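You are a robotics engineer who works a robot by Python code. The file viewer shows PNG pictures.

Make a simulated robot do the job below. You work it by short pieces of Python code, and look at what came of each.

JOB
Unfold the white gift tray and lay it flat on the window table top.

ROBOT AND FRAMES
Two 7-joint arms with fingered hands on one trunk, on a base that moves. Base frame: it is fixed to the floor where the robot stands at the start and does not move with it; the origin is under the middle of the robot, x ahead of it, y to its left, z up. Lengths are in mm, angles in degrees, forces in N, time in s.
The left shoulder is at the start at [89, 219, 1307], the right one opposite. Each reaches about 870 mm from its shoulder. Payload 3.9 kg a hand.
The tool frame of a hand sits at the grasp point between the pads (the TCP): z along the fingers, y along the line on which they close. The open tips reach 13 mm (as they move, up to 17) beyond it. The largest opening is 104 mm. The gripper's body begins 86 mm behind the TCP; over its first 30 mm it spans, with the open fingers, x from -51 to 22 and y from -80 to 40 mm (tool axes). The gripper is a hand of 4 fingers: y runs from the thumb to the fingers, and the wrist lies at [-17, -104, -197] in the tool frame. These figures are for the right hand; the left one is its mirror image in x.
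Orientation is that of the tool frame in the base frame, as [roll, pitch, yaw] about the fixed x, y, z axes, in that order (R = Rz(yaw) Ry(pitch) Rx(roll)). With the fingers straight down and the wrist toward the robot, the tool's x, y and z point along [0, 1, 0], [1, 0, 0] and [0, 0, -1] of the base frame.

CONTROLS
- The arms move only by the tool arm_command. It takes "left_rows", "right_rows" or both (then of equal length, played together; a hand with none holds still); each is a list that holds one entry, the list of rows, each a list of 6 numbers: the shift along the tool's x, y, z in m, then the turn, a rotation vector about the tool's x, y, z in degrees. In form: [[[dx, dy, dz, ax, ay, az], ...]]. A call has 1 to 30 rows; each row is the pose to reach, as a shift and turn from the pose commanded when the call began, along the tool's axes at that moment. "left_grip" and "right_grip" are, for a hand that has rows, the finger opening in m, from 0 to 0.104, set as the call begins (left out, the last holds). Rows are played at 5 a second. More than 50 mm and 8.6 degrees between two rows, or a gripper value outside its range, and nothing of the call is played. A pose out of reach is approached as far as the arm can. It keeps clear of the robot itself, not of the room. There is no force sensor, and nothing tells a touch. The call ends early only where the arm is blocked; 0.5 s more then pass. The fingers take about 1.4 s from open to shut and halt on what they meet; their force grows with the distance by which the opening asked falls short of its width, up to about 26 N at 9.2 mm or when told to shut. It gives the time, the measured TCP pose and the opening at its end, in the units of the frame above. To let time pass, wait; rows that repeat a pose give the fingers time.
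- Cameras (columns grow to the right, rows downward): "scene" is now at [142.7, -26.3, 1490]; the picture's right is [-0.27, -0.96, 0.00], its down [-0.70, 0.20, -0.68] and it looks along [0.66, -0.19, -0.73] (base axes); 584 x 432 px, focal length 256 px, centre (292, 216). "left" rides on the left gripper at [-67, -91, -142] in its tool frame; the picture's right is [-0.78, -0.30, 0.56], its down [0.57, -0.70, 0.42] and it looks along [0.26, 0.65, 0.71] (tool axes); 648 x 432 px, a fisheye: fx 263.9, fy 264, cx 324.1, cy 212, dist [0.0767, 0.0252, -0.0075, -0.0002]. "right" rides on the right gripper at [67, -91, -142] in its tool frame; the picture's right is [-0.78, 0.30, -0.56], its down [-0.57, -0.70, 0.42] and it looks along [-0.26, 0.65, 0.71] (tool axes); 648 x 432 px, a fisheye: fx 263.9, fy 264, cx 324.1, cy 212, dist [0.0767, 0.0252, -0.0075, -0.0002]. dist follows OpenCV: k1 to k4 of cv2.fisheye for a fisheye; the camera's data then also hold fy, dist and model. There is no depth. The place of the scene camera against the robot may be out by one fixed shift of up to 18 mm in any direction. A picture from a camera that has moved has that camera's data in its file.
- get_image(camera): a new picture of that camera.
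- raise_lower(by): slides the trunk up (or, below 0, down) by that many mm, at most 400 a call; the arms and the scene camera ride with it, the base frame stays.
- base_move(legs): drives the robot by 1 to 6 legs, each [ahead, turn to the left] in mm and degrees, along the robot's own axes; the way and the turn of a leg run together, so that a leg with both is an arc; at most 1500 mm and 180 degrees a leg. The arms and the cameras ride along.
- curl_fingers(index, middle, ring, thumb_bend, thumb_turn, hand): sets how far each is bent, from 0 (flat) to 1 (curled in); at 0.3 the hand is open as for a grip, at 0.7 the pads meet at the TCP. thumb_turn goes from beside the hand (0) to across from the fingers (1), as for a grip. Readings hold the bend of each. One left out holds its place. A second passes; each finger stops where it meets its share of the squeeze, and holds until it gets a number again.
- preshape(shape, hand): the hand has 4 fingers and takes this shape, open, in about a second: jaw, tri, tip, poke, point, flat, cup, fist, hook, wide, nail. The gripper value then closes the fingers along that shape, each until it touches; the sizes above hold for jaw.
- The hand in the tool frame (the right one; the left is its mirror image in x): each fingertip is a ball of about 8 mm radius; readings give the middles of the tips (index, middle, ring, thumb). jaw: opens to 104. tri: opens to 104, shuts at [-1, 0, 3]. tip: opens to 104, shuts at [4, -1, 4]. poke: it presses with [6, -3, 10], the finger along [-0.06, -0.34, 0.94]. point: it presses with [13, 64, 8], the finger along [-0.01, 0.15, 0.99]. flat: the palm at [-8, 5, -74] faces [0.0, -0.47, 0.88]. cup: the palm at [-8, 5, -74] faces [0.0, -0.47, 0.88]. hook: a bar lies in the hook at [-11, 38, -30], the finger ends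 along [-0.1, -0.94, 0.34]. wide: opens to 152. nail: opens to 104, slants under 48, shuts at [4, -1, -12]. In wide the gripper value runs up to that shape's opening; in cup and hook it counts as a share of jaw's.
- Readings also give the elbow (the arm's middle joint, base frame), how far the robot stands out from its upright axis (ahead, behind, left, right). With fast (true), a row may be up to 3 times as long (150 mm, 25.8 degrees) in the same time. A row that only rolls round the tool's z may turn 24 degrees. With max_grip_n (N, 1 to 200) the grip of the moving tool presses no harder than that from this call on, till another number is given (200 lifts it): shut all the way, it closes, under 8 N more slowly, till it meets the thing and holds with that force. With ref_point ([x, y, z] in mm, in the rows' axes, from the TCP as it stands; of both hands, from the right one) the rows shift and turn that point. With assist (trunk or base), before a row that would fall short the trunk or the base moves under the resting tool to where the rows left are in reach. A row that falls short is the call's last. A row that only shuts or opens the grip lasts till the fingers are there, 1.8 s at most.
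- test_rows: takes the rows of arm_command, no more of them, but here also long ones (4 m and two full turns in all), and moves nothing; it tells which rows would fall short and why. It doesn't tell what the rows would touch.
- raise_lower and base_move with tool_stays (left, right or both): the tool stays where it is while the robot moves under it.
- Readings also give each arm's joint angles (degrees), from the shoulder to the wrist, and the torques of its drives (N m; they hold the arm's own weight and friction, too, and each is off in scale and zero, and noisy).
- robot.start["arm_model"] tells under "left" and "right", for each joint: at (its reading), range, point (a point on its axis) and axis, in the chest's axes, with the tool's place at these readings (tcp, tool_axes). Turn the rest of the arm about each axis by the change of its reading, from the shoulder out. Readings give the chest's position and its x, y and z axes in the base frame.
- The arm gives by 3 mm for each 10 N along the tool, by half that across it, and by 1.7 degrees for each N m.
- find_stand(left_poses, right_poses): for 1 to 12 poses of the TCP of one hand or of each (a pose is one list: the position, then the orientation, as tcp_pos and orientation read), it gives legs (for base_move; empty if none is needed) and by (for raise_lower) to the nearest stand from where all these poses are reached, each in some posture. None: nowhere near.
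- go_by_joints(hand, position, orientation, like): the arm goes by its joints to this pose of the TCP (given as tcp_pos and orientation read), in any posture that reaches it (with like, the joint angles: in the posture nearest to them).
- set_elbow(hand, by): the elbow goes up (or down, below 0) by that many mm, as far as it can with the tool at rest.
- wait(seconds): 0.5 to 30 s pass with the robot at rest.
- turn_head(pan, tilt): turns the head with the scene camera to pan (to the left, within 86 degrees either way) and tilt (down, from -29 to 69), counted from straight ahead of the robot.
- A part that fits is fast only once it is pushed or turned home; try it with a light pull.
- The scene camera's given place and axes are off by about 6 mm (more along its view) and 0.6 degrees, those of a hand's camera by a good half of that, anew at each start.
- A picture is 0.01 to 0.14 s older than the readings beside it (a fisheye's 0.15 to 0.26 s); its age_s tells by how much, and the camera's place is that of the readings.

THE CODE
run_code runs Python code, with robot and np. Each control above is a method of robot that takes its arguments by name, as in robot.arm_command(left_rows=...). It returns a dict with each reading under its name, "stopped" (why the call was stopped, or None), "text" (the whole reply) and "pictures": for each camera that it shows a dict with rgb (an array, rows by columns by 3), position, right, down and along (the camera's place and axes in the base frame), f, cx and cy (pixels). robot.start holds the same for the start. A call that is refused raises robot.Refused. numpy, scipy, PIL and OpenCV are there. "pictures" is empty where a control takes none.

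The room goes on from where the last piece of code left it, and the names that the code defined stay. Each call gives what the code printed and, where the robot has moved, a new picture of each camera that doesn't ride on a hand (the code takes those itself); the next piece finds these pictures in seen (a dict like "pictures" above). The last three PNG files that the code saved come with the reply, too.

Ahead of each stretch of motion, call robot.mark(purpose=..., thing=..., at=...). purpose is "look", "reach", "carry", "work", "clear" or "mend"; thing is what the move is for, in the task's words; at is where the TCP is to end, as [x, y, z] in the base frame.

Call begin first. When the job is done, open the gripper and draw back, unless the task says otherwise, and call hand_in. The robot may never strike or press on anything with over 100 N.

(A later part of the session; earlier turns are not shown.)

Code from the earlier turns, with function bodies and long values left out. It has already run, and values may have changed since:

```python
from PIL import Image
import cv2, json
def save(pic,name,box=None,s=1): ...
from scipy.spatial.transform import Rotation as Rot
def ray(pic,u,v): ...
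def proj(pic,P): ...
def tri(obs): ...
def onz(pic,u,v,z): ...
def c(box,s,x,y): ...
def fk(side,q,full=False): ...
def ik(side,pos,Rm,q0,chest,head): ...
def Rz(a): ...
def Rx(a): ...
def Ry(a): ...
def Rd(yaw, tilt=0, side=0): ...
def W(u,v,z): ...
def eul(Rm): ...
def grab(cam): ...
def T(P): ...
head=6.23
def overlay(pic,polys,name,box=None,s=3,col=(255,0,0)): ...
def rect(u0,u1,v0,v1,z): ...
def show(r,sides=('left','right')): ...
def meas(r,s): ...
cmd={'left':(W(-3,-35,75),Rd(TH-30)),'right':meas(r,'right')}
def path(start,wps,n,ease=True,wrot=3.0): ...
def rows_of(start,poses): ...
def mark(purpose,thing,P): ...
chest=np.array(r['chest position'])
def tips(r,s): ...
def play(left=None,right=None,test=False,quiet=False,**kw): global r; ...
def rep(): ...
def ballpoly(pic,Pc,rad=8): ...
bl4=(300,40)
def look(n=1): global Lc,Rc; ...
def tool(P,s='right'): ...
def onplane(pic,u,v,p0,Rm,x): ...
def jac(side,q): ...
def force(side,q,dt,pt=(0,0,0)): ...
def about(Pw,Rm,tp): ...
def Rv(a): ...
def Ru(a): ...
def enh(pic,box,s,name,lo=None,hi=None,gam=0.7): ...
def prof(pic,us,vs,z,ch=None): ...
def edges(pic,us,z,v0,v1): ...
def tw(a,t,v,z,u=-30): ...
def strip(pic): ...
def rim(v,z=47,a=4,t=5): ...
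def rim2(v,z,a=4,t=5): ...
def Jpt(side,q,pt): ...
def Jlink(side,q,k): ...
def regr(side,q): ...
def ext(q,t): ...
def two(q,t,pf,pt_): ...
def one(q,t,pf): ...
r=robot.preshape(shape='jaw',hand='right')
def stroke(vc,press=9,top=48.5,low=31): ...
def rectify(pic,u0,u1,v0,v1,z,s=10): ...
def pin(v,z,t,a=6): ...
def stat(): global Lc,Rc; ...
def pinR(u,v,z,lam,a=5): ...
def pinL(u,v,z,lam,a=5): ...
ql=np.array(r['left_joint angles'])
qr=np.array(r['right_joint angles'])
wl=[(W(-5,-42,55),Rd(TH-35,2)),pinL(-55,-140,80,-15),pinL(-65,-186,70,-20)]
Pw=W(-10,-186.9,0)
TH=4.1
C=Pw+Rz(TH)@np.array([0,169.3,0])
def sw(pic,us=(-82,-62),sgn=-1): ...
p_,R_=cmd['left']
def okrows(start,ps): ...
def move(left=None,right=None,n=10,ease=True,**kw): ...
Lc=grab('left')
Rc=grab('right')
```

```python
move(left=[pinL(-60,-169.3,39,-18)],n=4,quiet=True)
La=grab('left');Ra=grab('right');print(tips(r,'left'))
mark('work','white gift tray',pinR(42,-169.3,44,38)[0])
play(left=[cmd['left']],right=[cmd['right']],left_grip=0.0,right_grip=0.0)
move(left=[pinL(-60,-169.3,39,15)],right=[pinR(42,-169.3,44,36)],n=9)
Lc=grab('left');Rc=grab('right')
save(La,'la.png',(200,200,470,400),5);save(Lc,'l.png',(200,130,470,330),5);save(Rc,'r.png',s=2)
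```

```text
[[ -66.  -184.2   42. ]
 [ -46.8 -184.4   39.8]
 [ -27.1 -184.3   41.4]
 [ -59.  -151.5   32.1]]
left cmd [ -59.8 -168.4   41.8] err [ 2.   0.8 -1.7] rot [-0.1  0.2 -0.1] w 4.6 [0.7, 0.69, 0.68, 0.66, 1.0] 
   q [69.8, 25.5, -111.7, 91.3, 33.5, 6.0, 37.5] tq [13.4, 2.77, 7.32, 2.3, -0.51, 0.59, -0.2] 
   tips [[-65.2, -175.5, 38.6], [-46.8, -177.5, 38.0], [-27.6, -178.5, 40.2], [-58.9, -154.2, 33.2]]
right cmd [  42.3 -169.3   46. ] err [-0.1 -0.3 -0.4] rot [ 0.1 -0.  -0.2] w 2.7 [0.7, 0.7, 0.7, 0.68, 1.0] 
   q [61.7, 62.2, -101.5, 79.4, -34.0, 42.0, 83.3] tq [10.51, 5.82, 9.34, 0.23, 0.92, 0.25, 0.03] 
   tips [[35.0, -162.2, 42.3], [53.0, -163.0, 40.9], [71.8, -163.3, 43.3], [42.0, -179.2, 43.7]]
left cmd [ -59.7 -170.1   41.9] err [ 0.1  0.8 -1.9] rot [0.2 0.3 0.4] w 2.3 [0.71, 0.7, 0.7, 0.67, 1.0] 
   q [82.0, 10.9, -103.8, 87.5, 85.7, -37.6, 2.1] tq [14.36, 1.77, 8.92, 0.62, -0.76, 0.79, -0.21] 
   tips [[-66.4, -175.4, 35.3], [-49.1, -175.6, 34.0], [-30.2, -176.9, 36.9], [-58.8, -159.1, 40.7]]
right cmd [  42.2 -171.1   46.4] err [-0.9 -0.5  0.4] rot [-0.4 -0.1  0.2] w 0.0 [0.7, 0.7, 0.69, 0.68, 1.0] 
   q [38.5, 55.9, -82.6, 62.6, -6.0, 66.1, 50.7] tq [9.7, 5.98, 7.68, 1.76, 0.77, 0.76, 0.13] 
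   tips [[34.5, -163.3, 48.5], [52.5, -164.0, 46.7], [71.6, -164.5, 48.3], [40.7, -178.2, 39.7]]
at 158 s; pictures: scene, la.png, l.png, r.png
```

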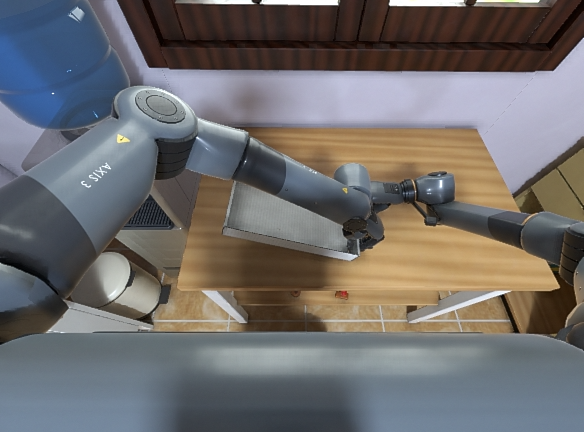

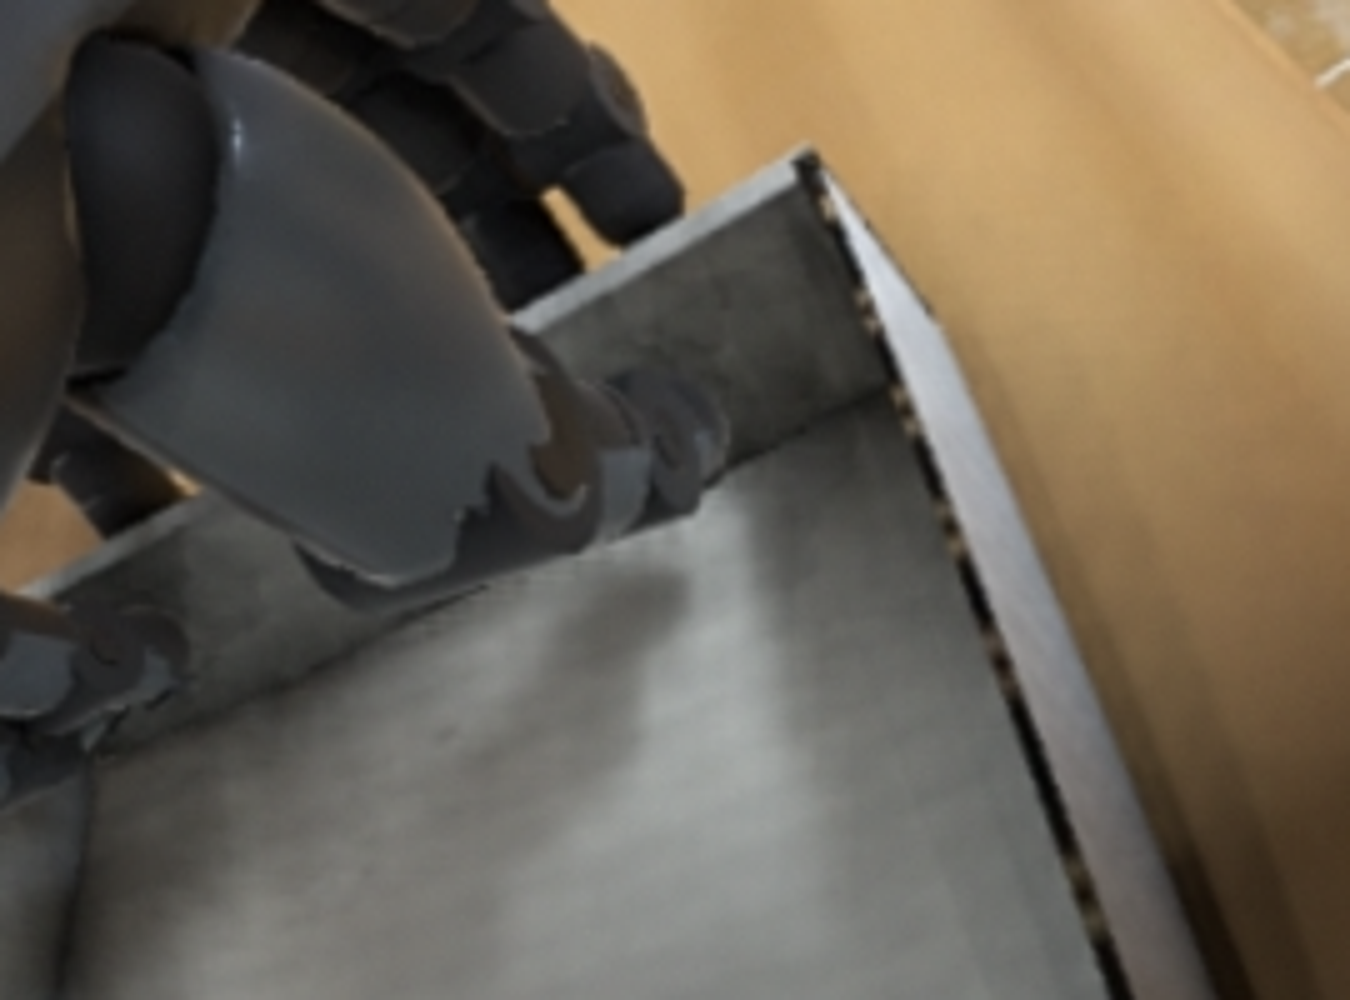

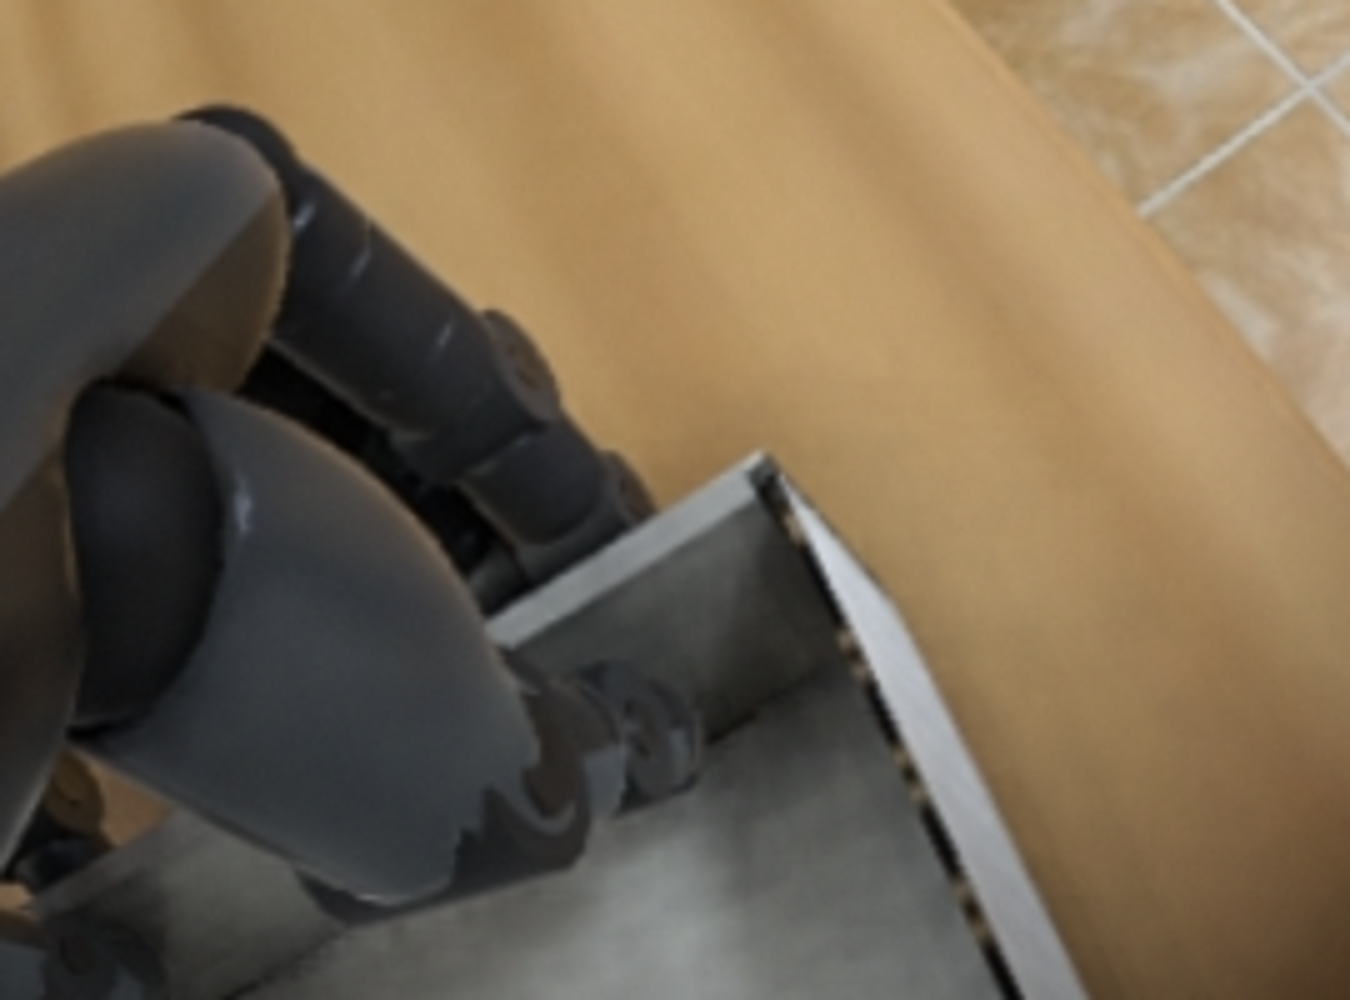

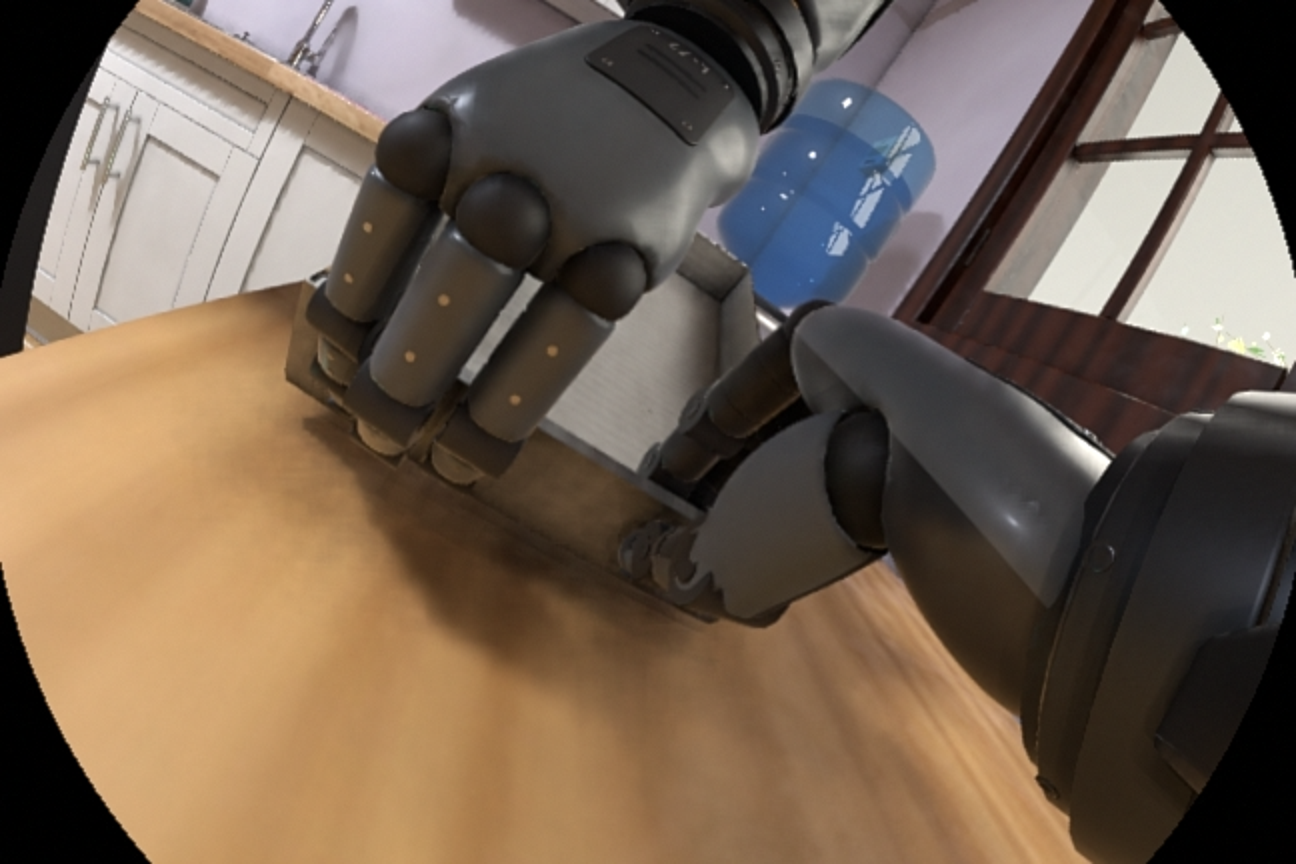

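```python
mark('mend','white gift tray',pinR(42,-169.3,43.5,5)[0])
move(left=[pinL(-60,-169.3,38,-10)],right=[pinR(42,-169.3,43.5,5)],n=9)
play(left=[cmd['left']],left_grip=0.03,quiet=True)
Lc=grab('left');Rc=grab('right');save(Lc,'l.png',s=2)
```

```text
left cmd [ -59.7 -168.8   40.9] err [-0.2 -0.8 -0.9] rot [ 0.2 -0.1 -0.2] w 1.5 [0.71, 0.7, 0.7, 0.67, 1.0] 
   q [71.0, 24.2, -103.4, 96.3, 74.9, -13.3, -1.9] tq [13.63, 1.71, 8.23, 2.18, -0.73, 0.87, -0.07] 
   tips [[-66.4, -177.3, 38.3], [-49.2, -177.5, 36.4], [-30.0, -177.9, 39.3], [-59.3, -160.0, 36.3]]
right cmd [  42.3 -169.6   46.5] err [ 0.3  1.  -0.8] rot [ 0.1 -0.  -0.1] w 0.0 [0.7, 0.7, 0.7, 0.68, 1.0] 
   q [56.8, 62.9, -96.8, 78.6, -30.4, 44.0, 77.8] tq [10.23, 6.64, 8.59, 0.43, 0.73, 0.22, 0.02] 
   tips [[35.4, -160.9, 43.1], [53.4, -161.7, 41.6], [72.1, -162.2, 43.1], [42.3, -178.0, 43.0]]
at 162 s; pictures: scene, l.png
```

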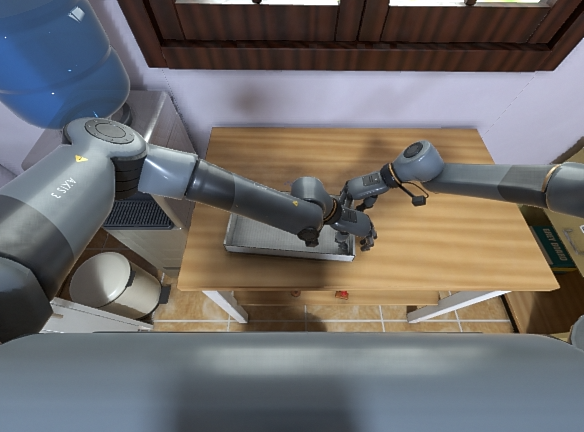

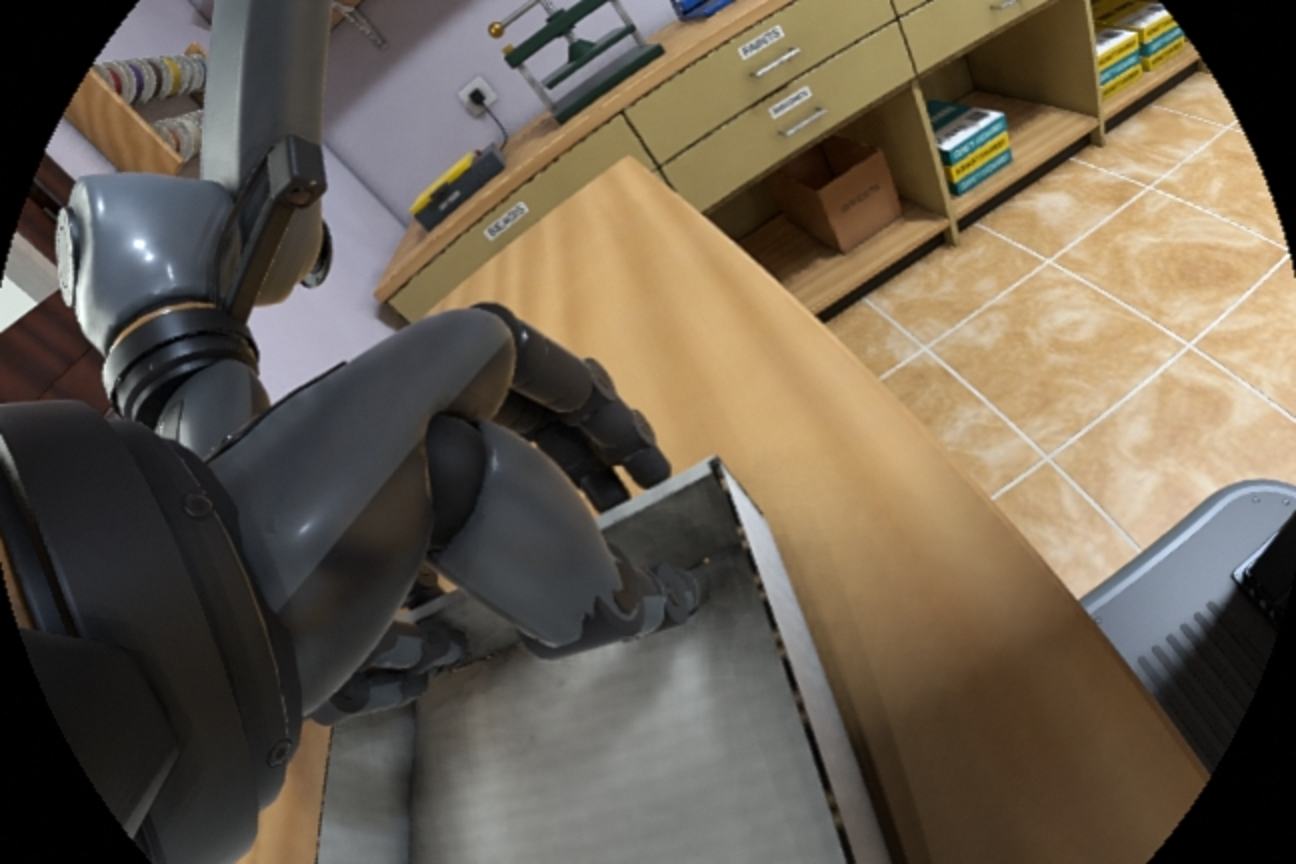

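```python
RLt=Rd(TH-70,3)
mark('reach','white gift tray',W(-45,-90,17))
move(left=[pinL(-60,-168,66,-10),(W(-48,-110,80),Rd(TH-78,6)),(W(-45,-88,60),RLt)],right=[pinR(42,-169.3,45.5,0)],n=9,right_grip=0.018,quiet=True)
r=robot.curl_fingers(index=0.3,middle=0.62,ring=0.62,thumb_bend=0.3,thumb_turn=0.98,hand='left')
move(left=[(W(-45,-88,17),RLt)],n=5)
Lc=grab('left');Rc=grab('right');save(Lc,'l.png',(200,130,470,330),5);save(Rc,'r.png',s=2)
print(r['left_fingertips'],sw(Lc))
```

```text
left cmd [-45. -88.  17.] err [ 0.6 -2.2  2.9] rot [0.3 0.  0.1] w 101.9 [0.33, 0.64, 0.62, 0.35, 0.96] 
   q [48.5, 35.8, -90.9, 105.3, 29.8, -32.8, 28.6] tq [9.73, 2.1, 3.87, 3.48, -0.24, -0.07, -0.2] 
   tips [[-36.6, -146.0, 18.3], [-27.8, -101.8, 18.1], [-9.1, -96.8, 21.4], [-68.8, -33.1, 16.1]]
right cmd [  42.3 -169.3   48.5] err [0.1 0.2 1. ] rot [ 0.  -0.3  0.1] w 18.8 [0.63, 0.63, 0.63, 0.63, 1.0] 
   q [61.4, 62.6, -100.5, 79.8, -35.3, 42.4, 84.1] tq [10.23, 5.52, 8.7, 0.38, 0.78, 0.2, -0.02] 
   tips [[34.4, -151.9, 46.1], [53.0, -152.1, 44.6], [74.5, -151.8, 46.8], [43.0, -186.7, 47.1]]
[[-11.9, 54.9, 4.2], [11.6, 16.5, 2.6], [30.9, 18.4, -0.6], [-3.3, -62.1, 0.9]] (np.float64(5.699999999999676), np.float64(-168.60000000000093))
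at 167 s; pictures: scene, l.png, r.png
```

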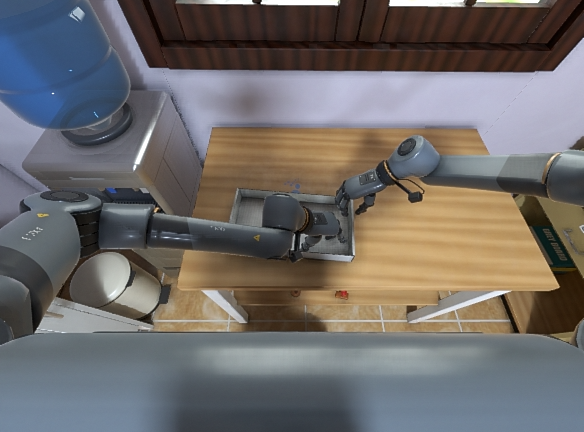

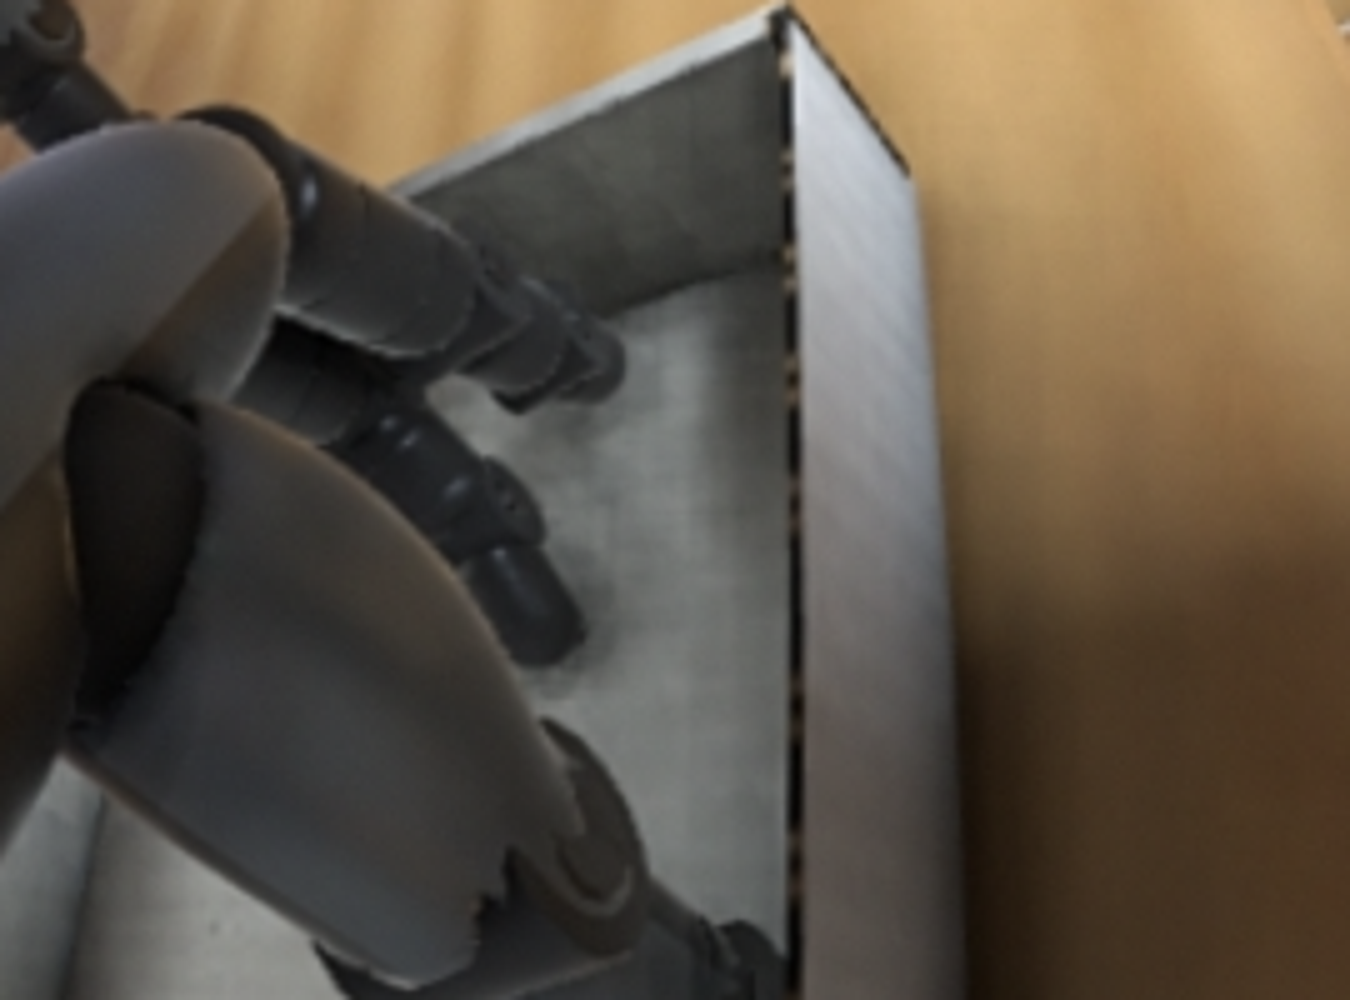

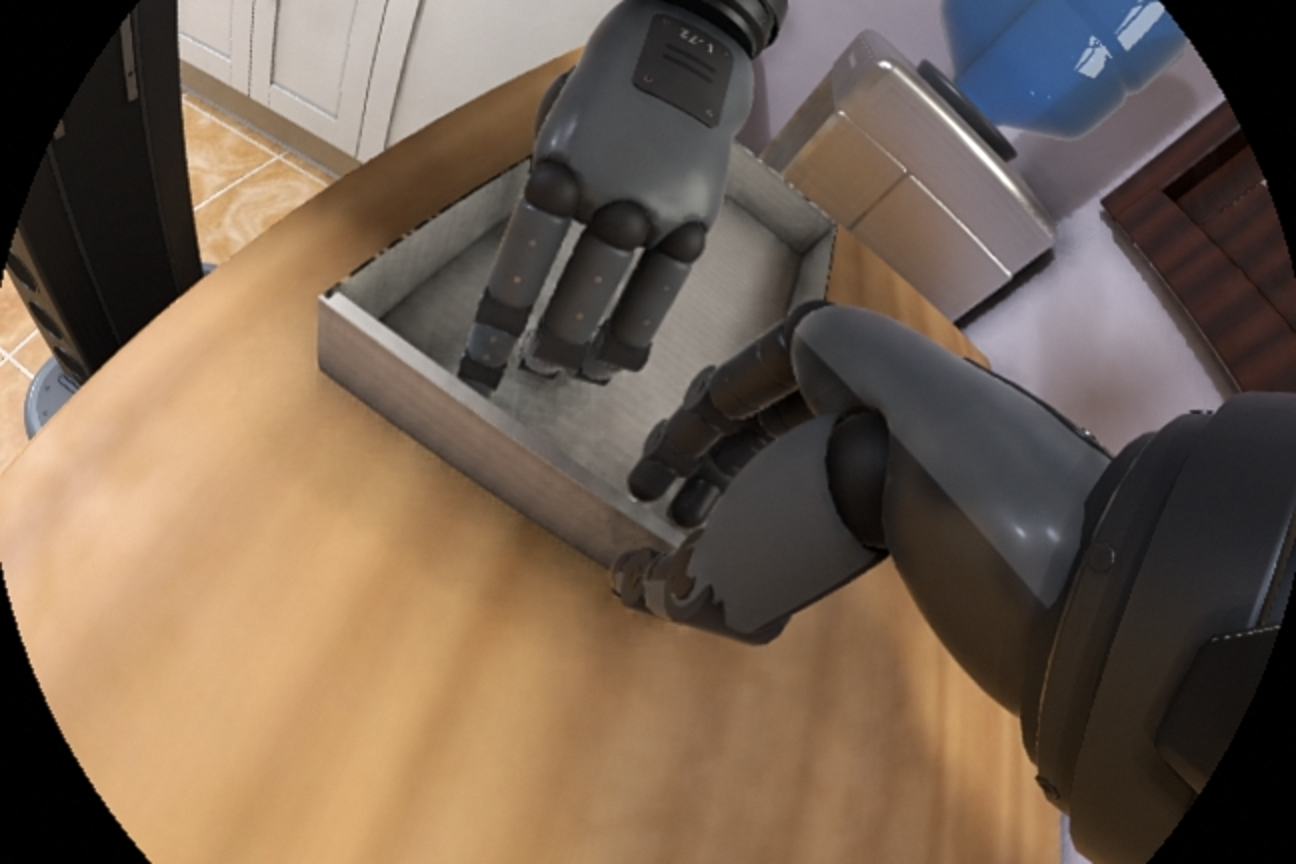

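```python
Sc=seen['scene']
ims=[rectify(pic,-120,120,-200,-140,49.5,4) for pic in (Lc,Rc,Sc)]
im=np.hstack(ims).copy()
for k in range(3):
    for v in range(-190,-140,10): cv2.line(im,(k*240+int((-140-v)*4),0),(k*240+int((-140-v)*4),960),(255,0,0) if v==-170 else (0,0,255),1)
Image.fromarray(im).save('a.png')
save(Sc,'s.png',(210,170,380,280),7)
print(T(onz(Rc,*c((0,0),2,318,295),861.5)),T(onz(Rc,*c((0,0),2,836,226),861.5)),T(onz(Lc,*c((200,130),5,788,4),861.5)))
```

```text
[ -93.6 -161.5   49.5] [109.5 170.3  49.5] [ -93.9 -165.4   49.5]
at 167 s; pictures: a.png, s.png
```

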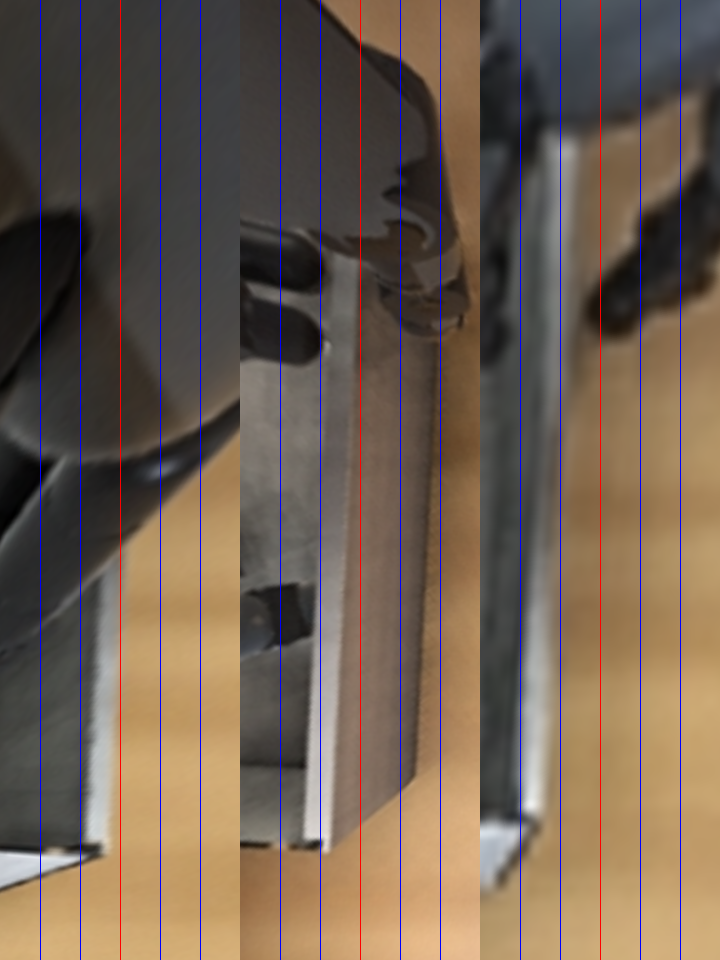

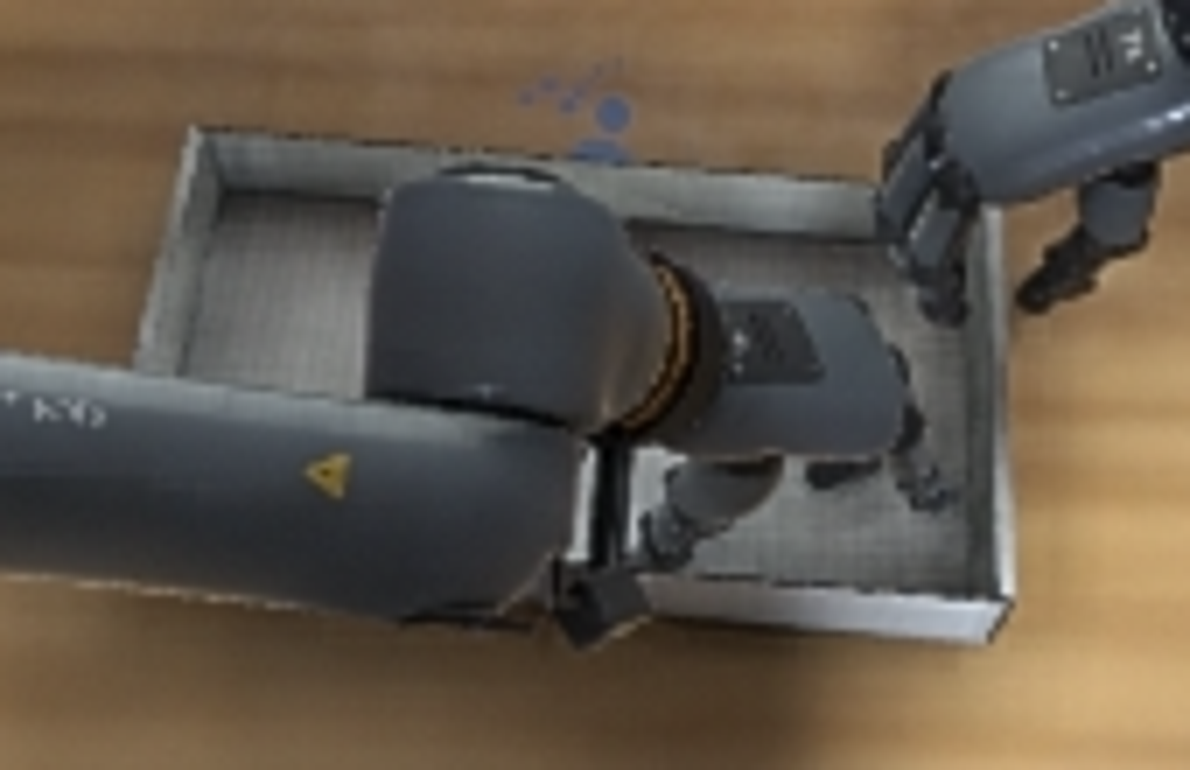

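```python
Pw=W(0,-166.3,0);TH=1.1;C=Pw+Rz(TH)@np.array([0,169.3,0]);print(C)
RLt=Rd(TH-68,5)
print(tips(r,'left'),T(cmd['left'][0]))
def tapL(vtip,z=20): 
    P_=about(W(-38,vtip,0),RLt,(-12.6,59.2,2.5))[0];P_[2]=812+z;return (P_,RLt)
mark('work','white gift tray',pinR(42,-169.3,46,36)[0])
play(left=[tapL(-152)],right=[pinR(42,-169.3,45.3,0)],quiet=True)
play(right=[cmd['right']],right_grip=0.0,quiet=True)
move(right=[pinR(42,-169.3,46,34)],n=7)
Lc=grab('left');Rc=grab('right');save(Lc,'l.png',(260,110,400,230),9);save(Rc,'r.png',(120,110,380,330),5);print(sw(Lc),sw(Rc))
```

```text
[ 722.2 -183.8  812. ]
[[ -37.7 -150.9   18.3]
 [ -31.1 -106.3   18.1]
 [ -12.7 -100.4   21.4]
 [ -75.7  -39.9   16.1]] [-49.  -93.5  17. ]
left cmd [-48.5 -92.4  20. ] err [-1.7 -0.1  1.6] rot [0.5 0.2 0.2] w 100.3 [0.32, 0.62, 0.62, 0.37, 0.96] 
   q [48.1, 37.1, -90.9, 106.0, 29.5, -30.5, 27.6] tq [10.71, 1.59, 5.35, 3.58, -0.7, 0.33, -0.27] 
   tips [[-40.4, -148.0, 21.7], [-32.7, -104.6, 18.9], [-14.6, -97.7, 23.6], [-75.4, -38.5, 16.4]]
right cmd [  42.2 -171.    48.5] err [-0.4 -2.2  1.5] rot [-0.5 -0.2  0.3] w 1.8 [0.67, 0.68, 0.66, 0.68, 1.0] 
   q [38.0, 58.7, -82.2, 67.7, -6.0, 60.6, 51.8] tq [9.15, 6.19, 8.76, 2.28, 1.03, 0.91, 0.04] 
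   tips [[34.1, -162.9, 51.4], [53.2, -162.2, 50.7], [72.5, -162.9, 51.4], [42.1, -179.6, 44.8]]
(np.float64(5.599999999999682), np.float64(-175.90000000000052)) (np.float64(8.499999999999517), np.float64(-165.10000000000113))
at 171 s; pictures: scene, l.png, r.png
```

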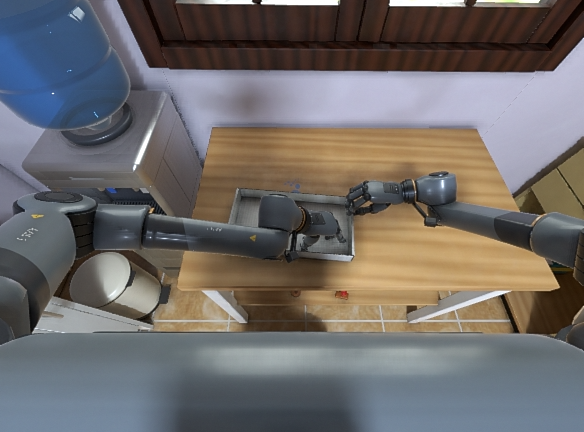

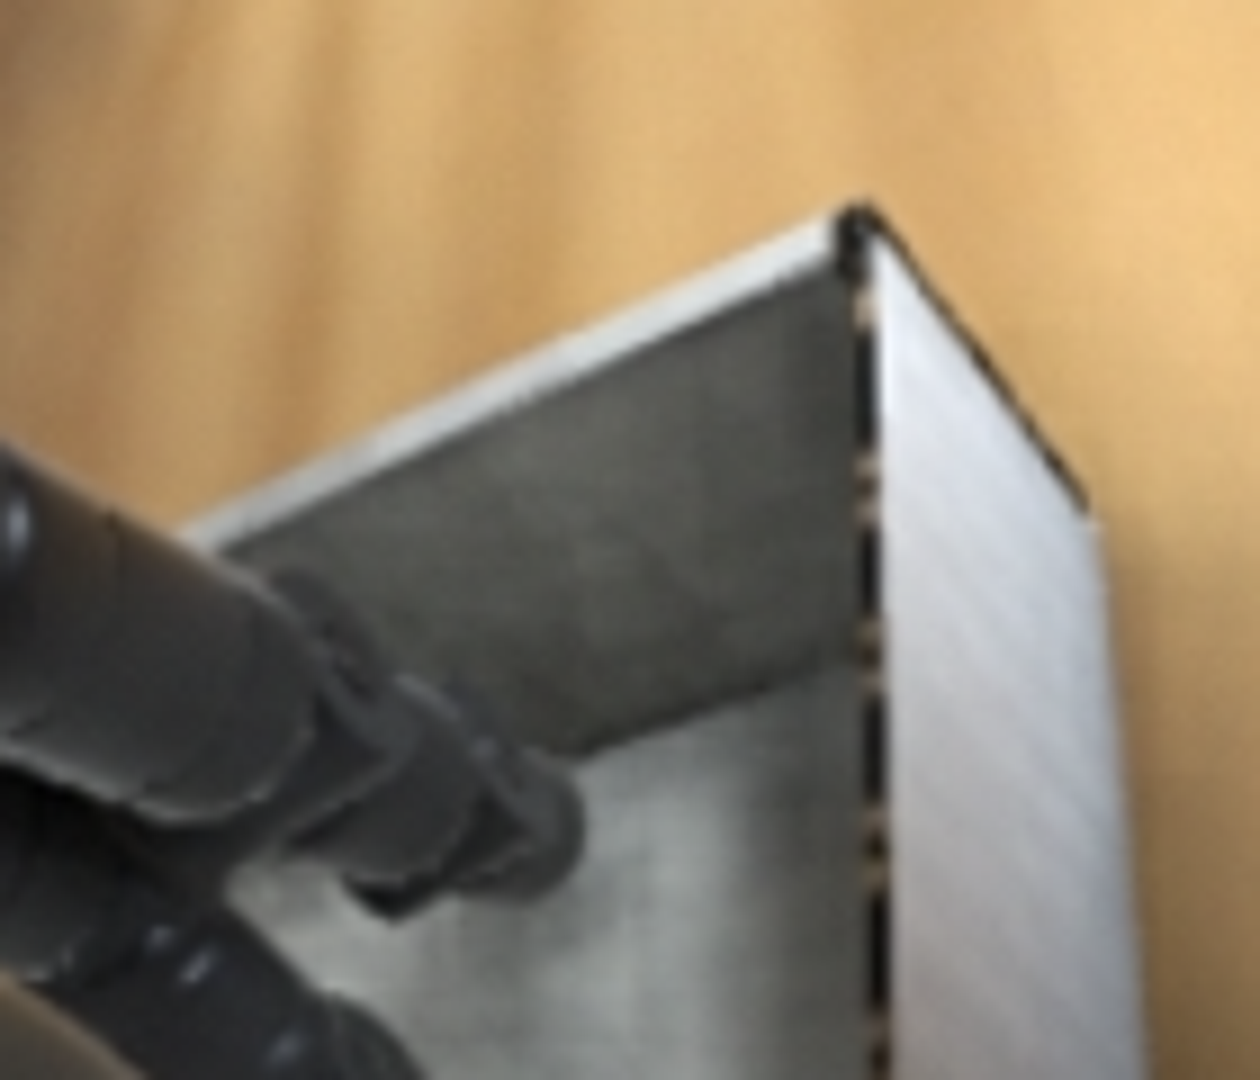

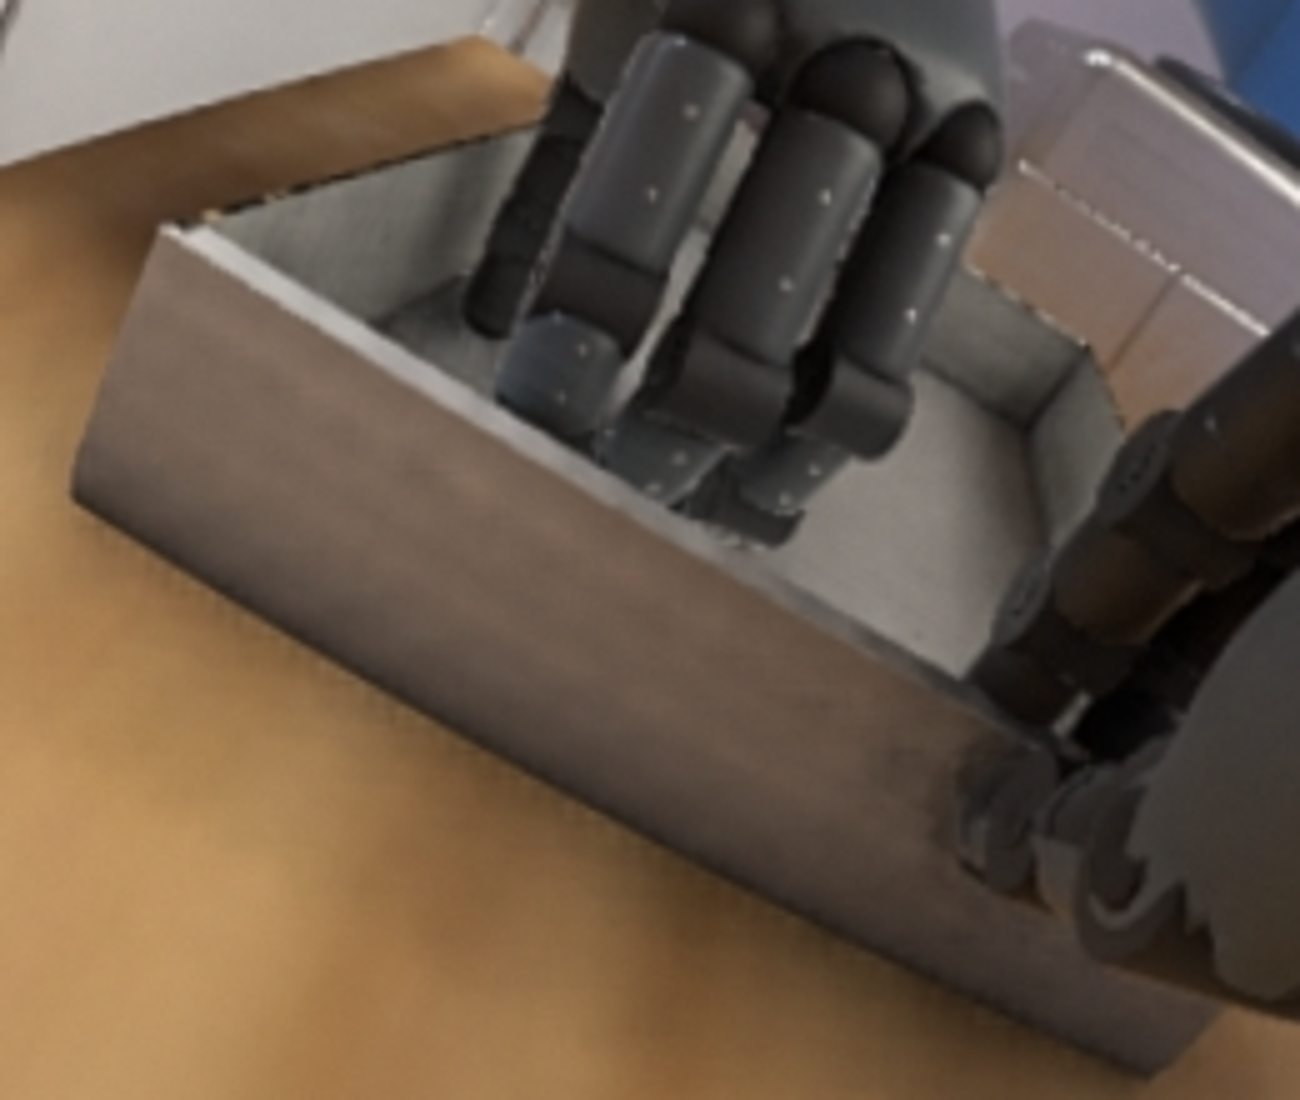

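```python
def tapL(vtip,z=20,u=-18): 
    P_=about(W(u,vtip,0),RLt,(-12.6,55,2.5))[0];P_[2]=812+z;return (P_,RLt)
def stat2():
    global Lc,Rc
    Lc=grab('left');Rc=grab('right')
    print('L %.2f %.1f R %.2f %.1f'%(*sw(Lc),*sw(Rc)),'Rtips z',tips(r,'right')[:,2],'Lidx',tips(r,'left')[0],'Lerr',Rz(-TH)@(meas(r,'left')[0]-cmd['left'][0]))
mark('work','white gift tray',tapL(-165)[0])
move(left=[tapL(-152),tapL(-165)],n=6,quiet=True);stat2();save(Lc,'la.png',(260,110,420,230),8)
move(left=[tapL(-155)],n=2,quiet=True);stat2();save(Lc,'l.png',(260,110,420,230),8)
```

```text
L 5.80 -172.2 R 8.70 -164.0 Rtips z [49.9 49.2 50.7 43. ] Lidx [ -16.1 -159.3   20.5] Lerr [2.2 3.7 2.1]
L 5.70 -171.3 R 8.80 -163.4 Rtips z [49.6 49.  50.4 42.6] Lidx [ -13.7 -156.4   24. ] Lerr [ 3.1 -0.   3.2]
at 174 s; pictures: scene, la.png, l.png
```

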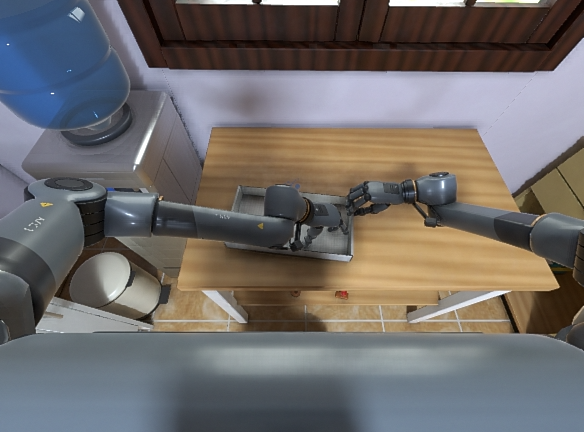

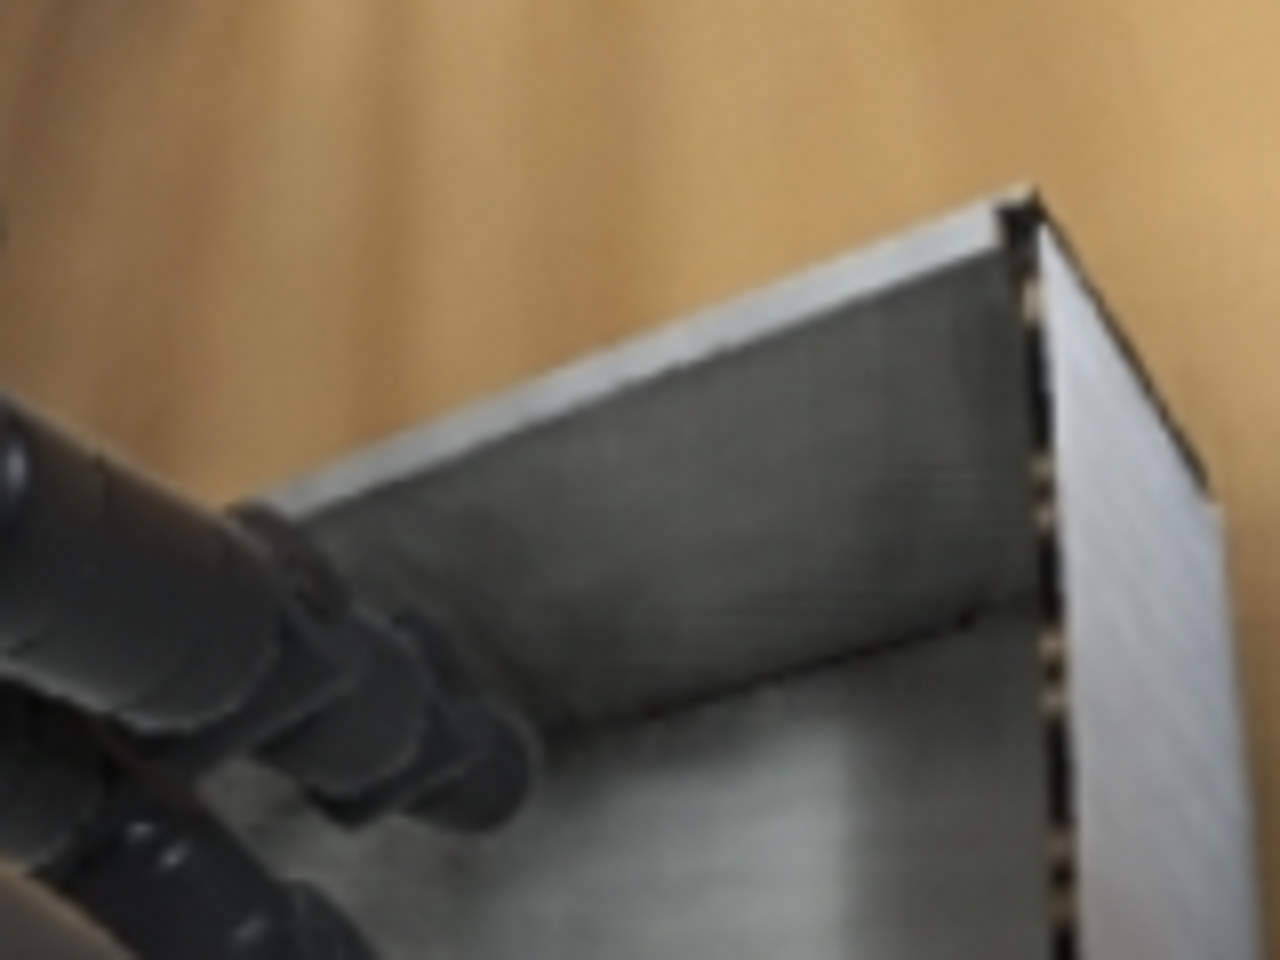

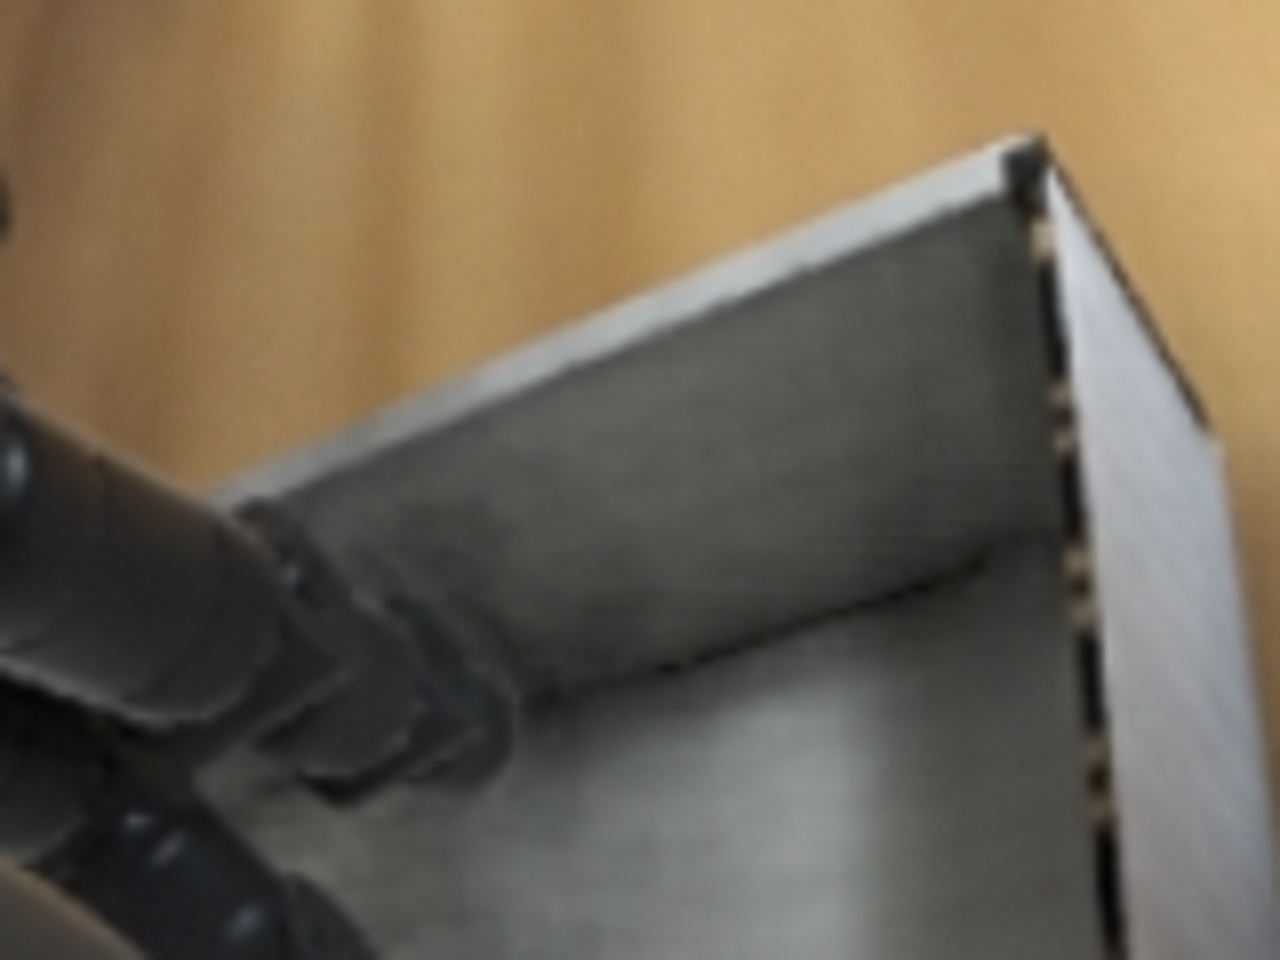

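```python
lam=40
move(left=[tapL(-150)],right=[pinR(42,-169.3,46,lam)],n=3,quiet=True);stat2();save(Lc,'l.png',(260,100,420,220),8);save(Rc,'r.png',(120,110,380,330),5)
```

```text
L 5.50 -167.8 R -11.60 -153.6 Rtips z [51.5 50.4 51.2 41.5] Lidx [ -14.9 -152.    23.4] Lerr [1.3 0.7 1.4]
at 175 s; pictures: scene, l.png, r.png
```

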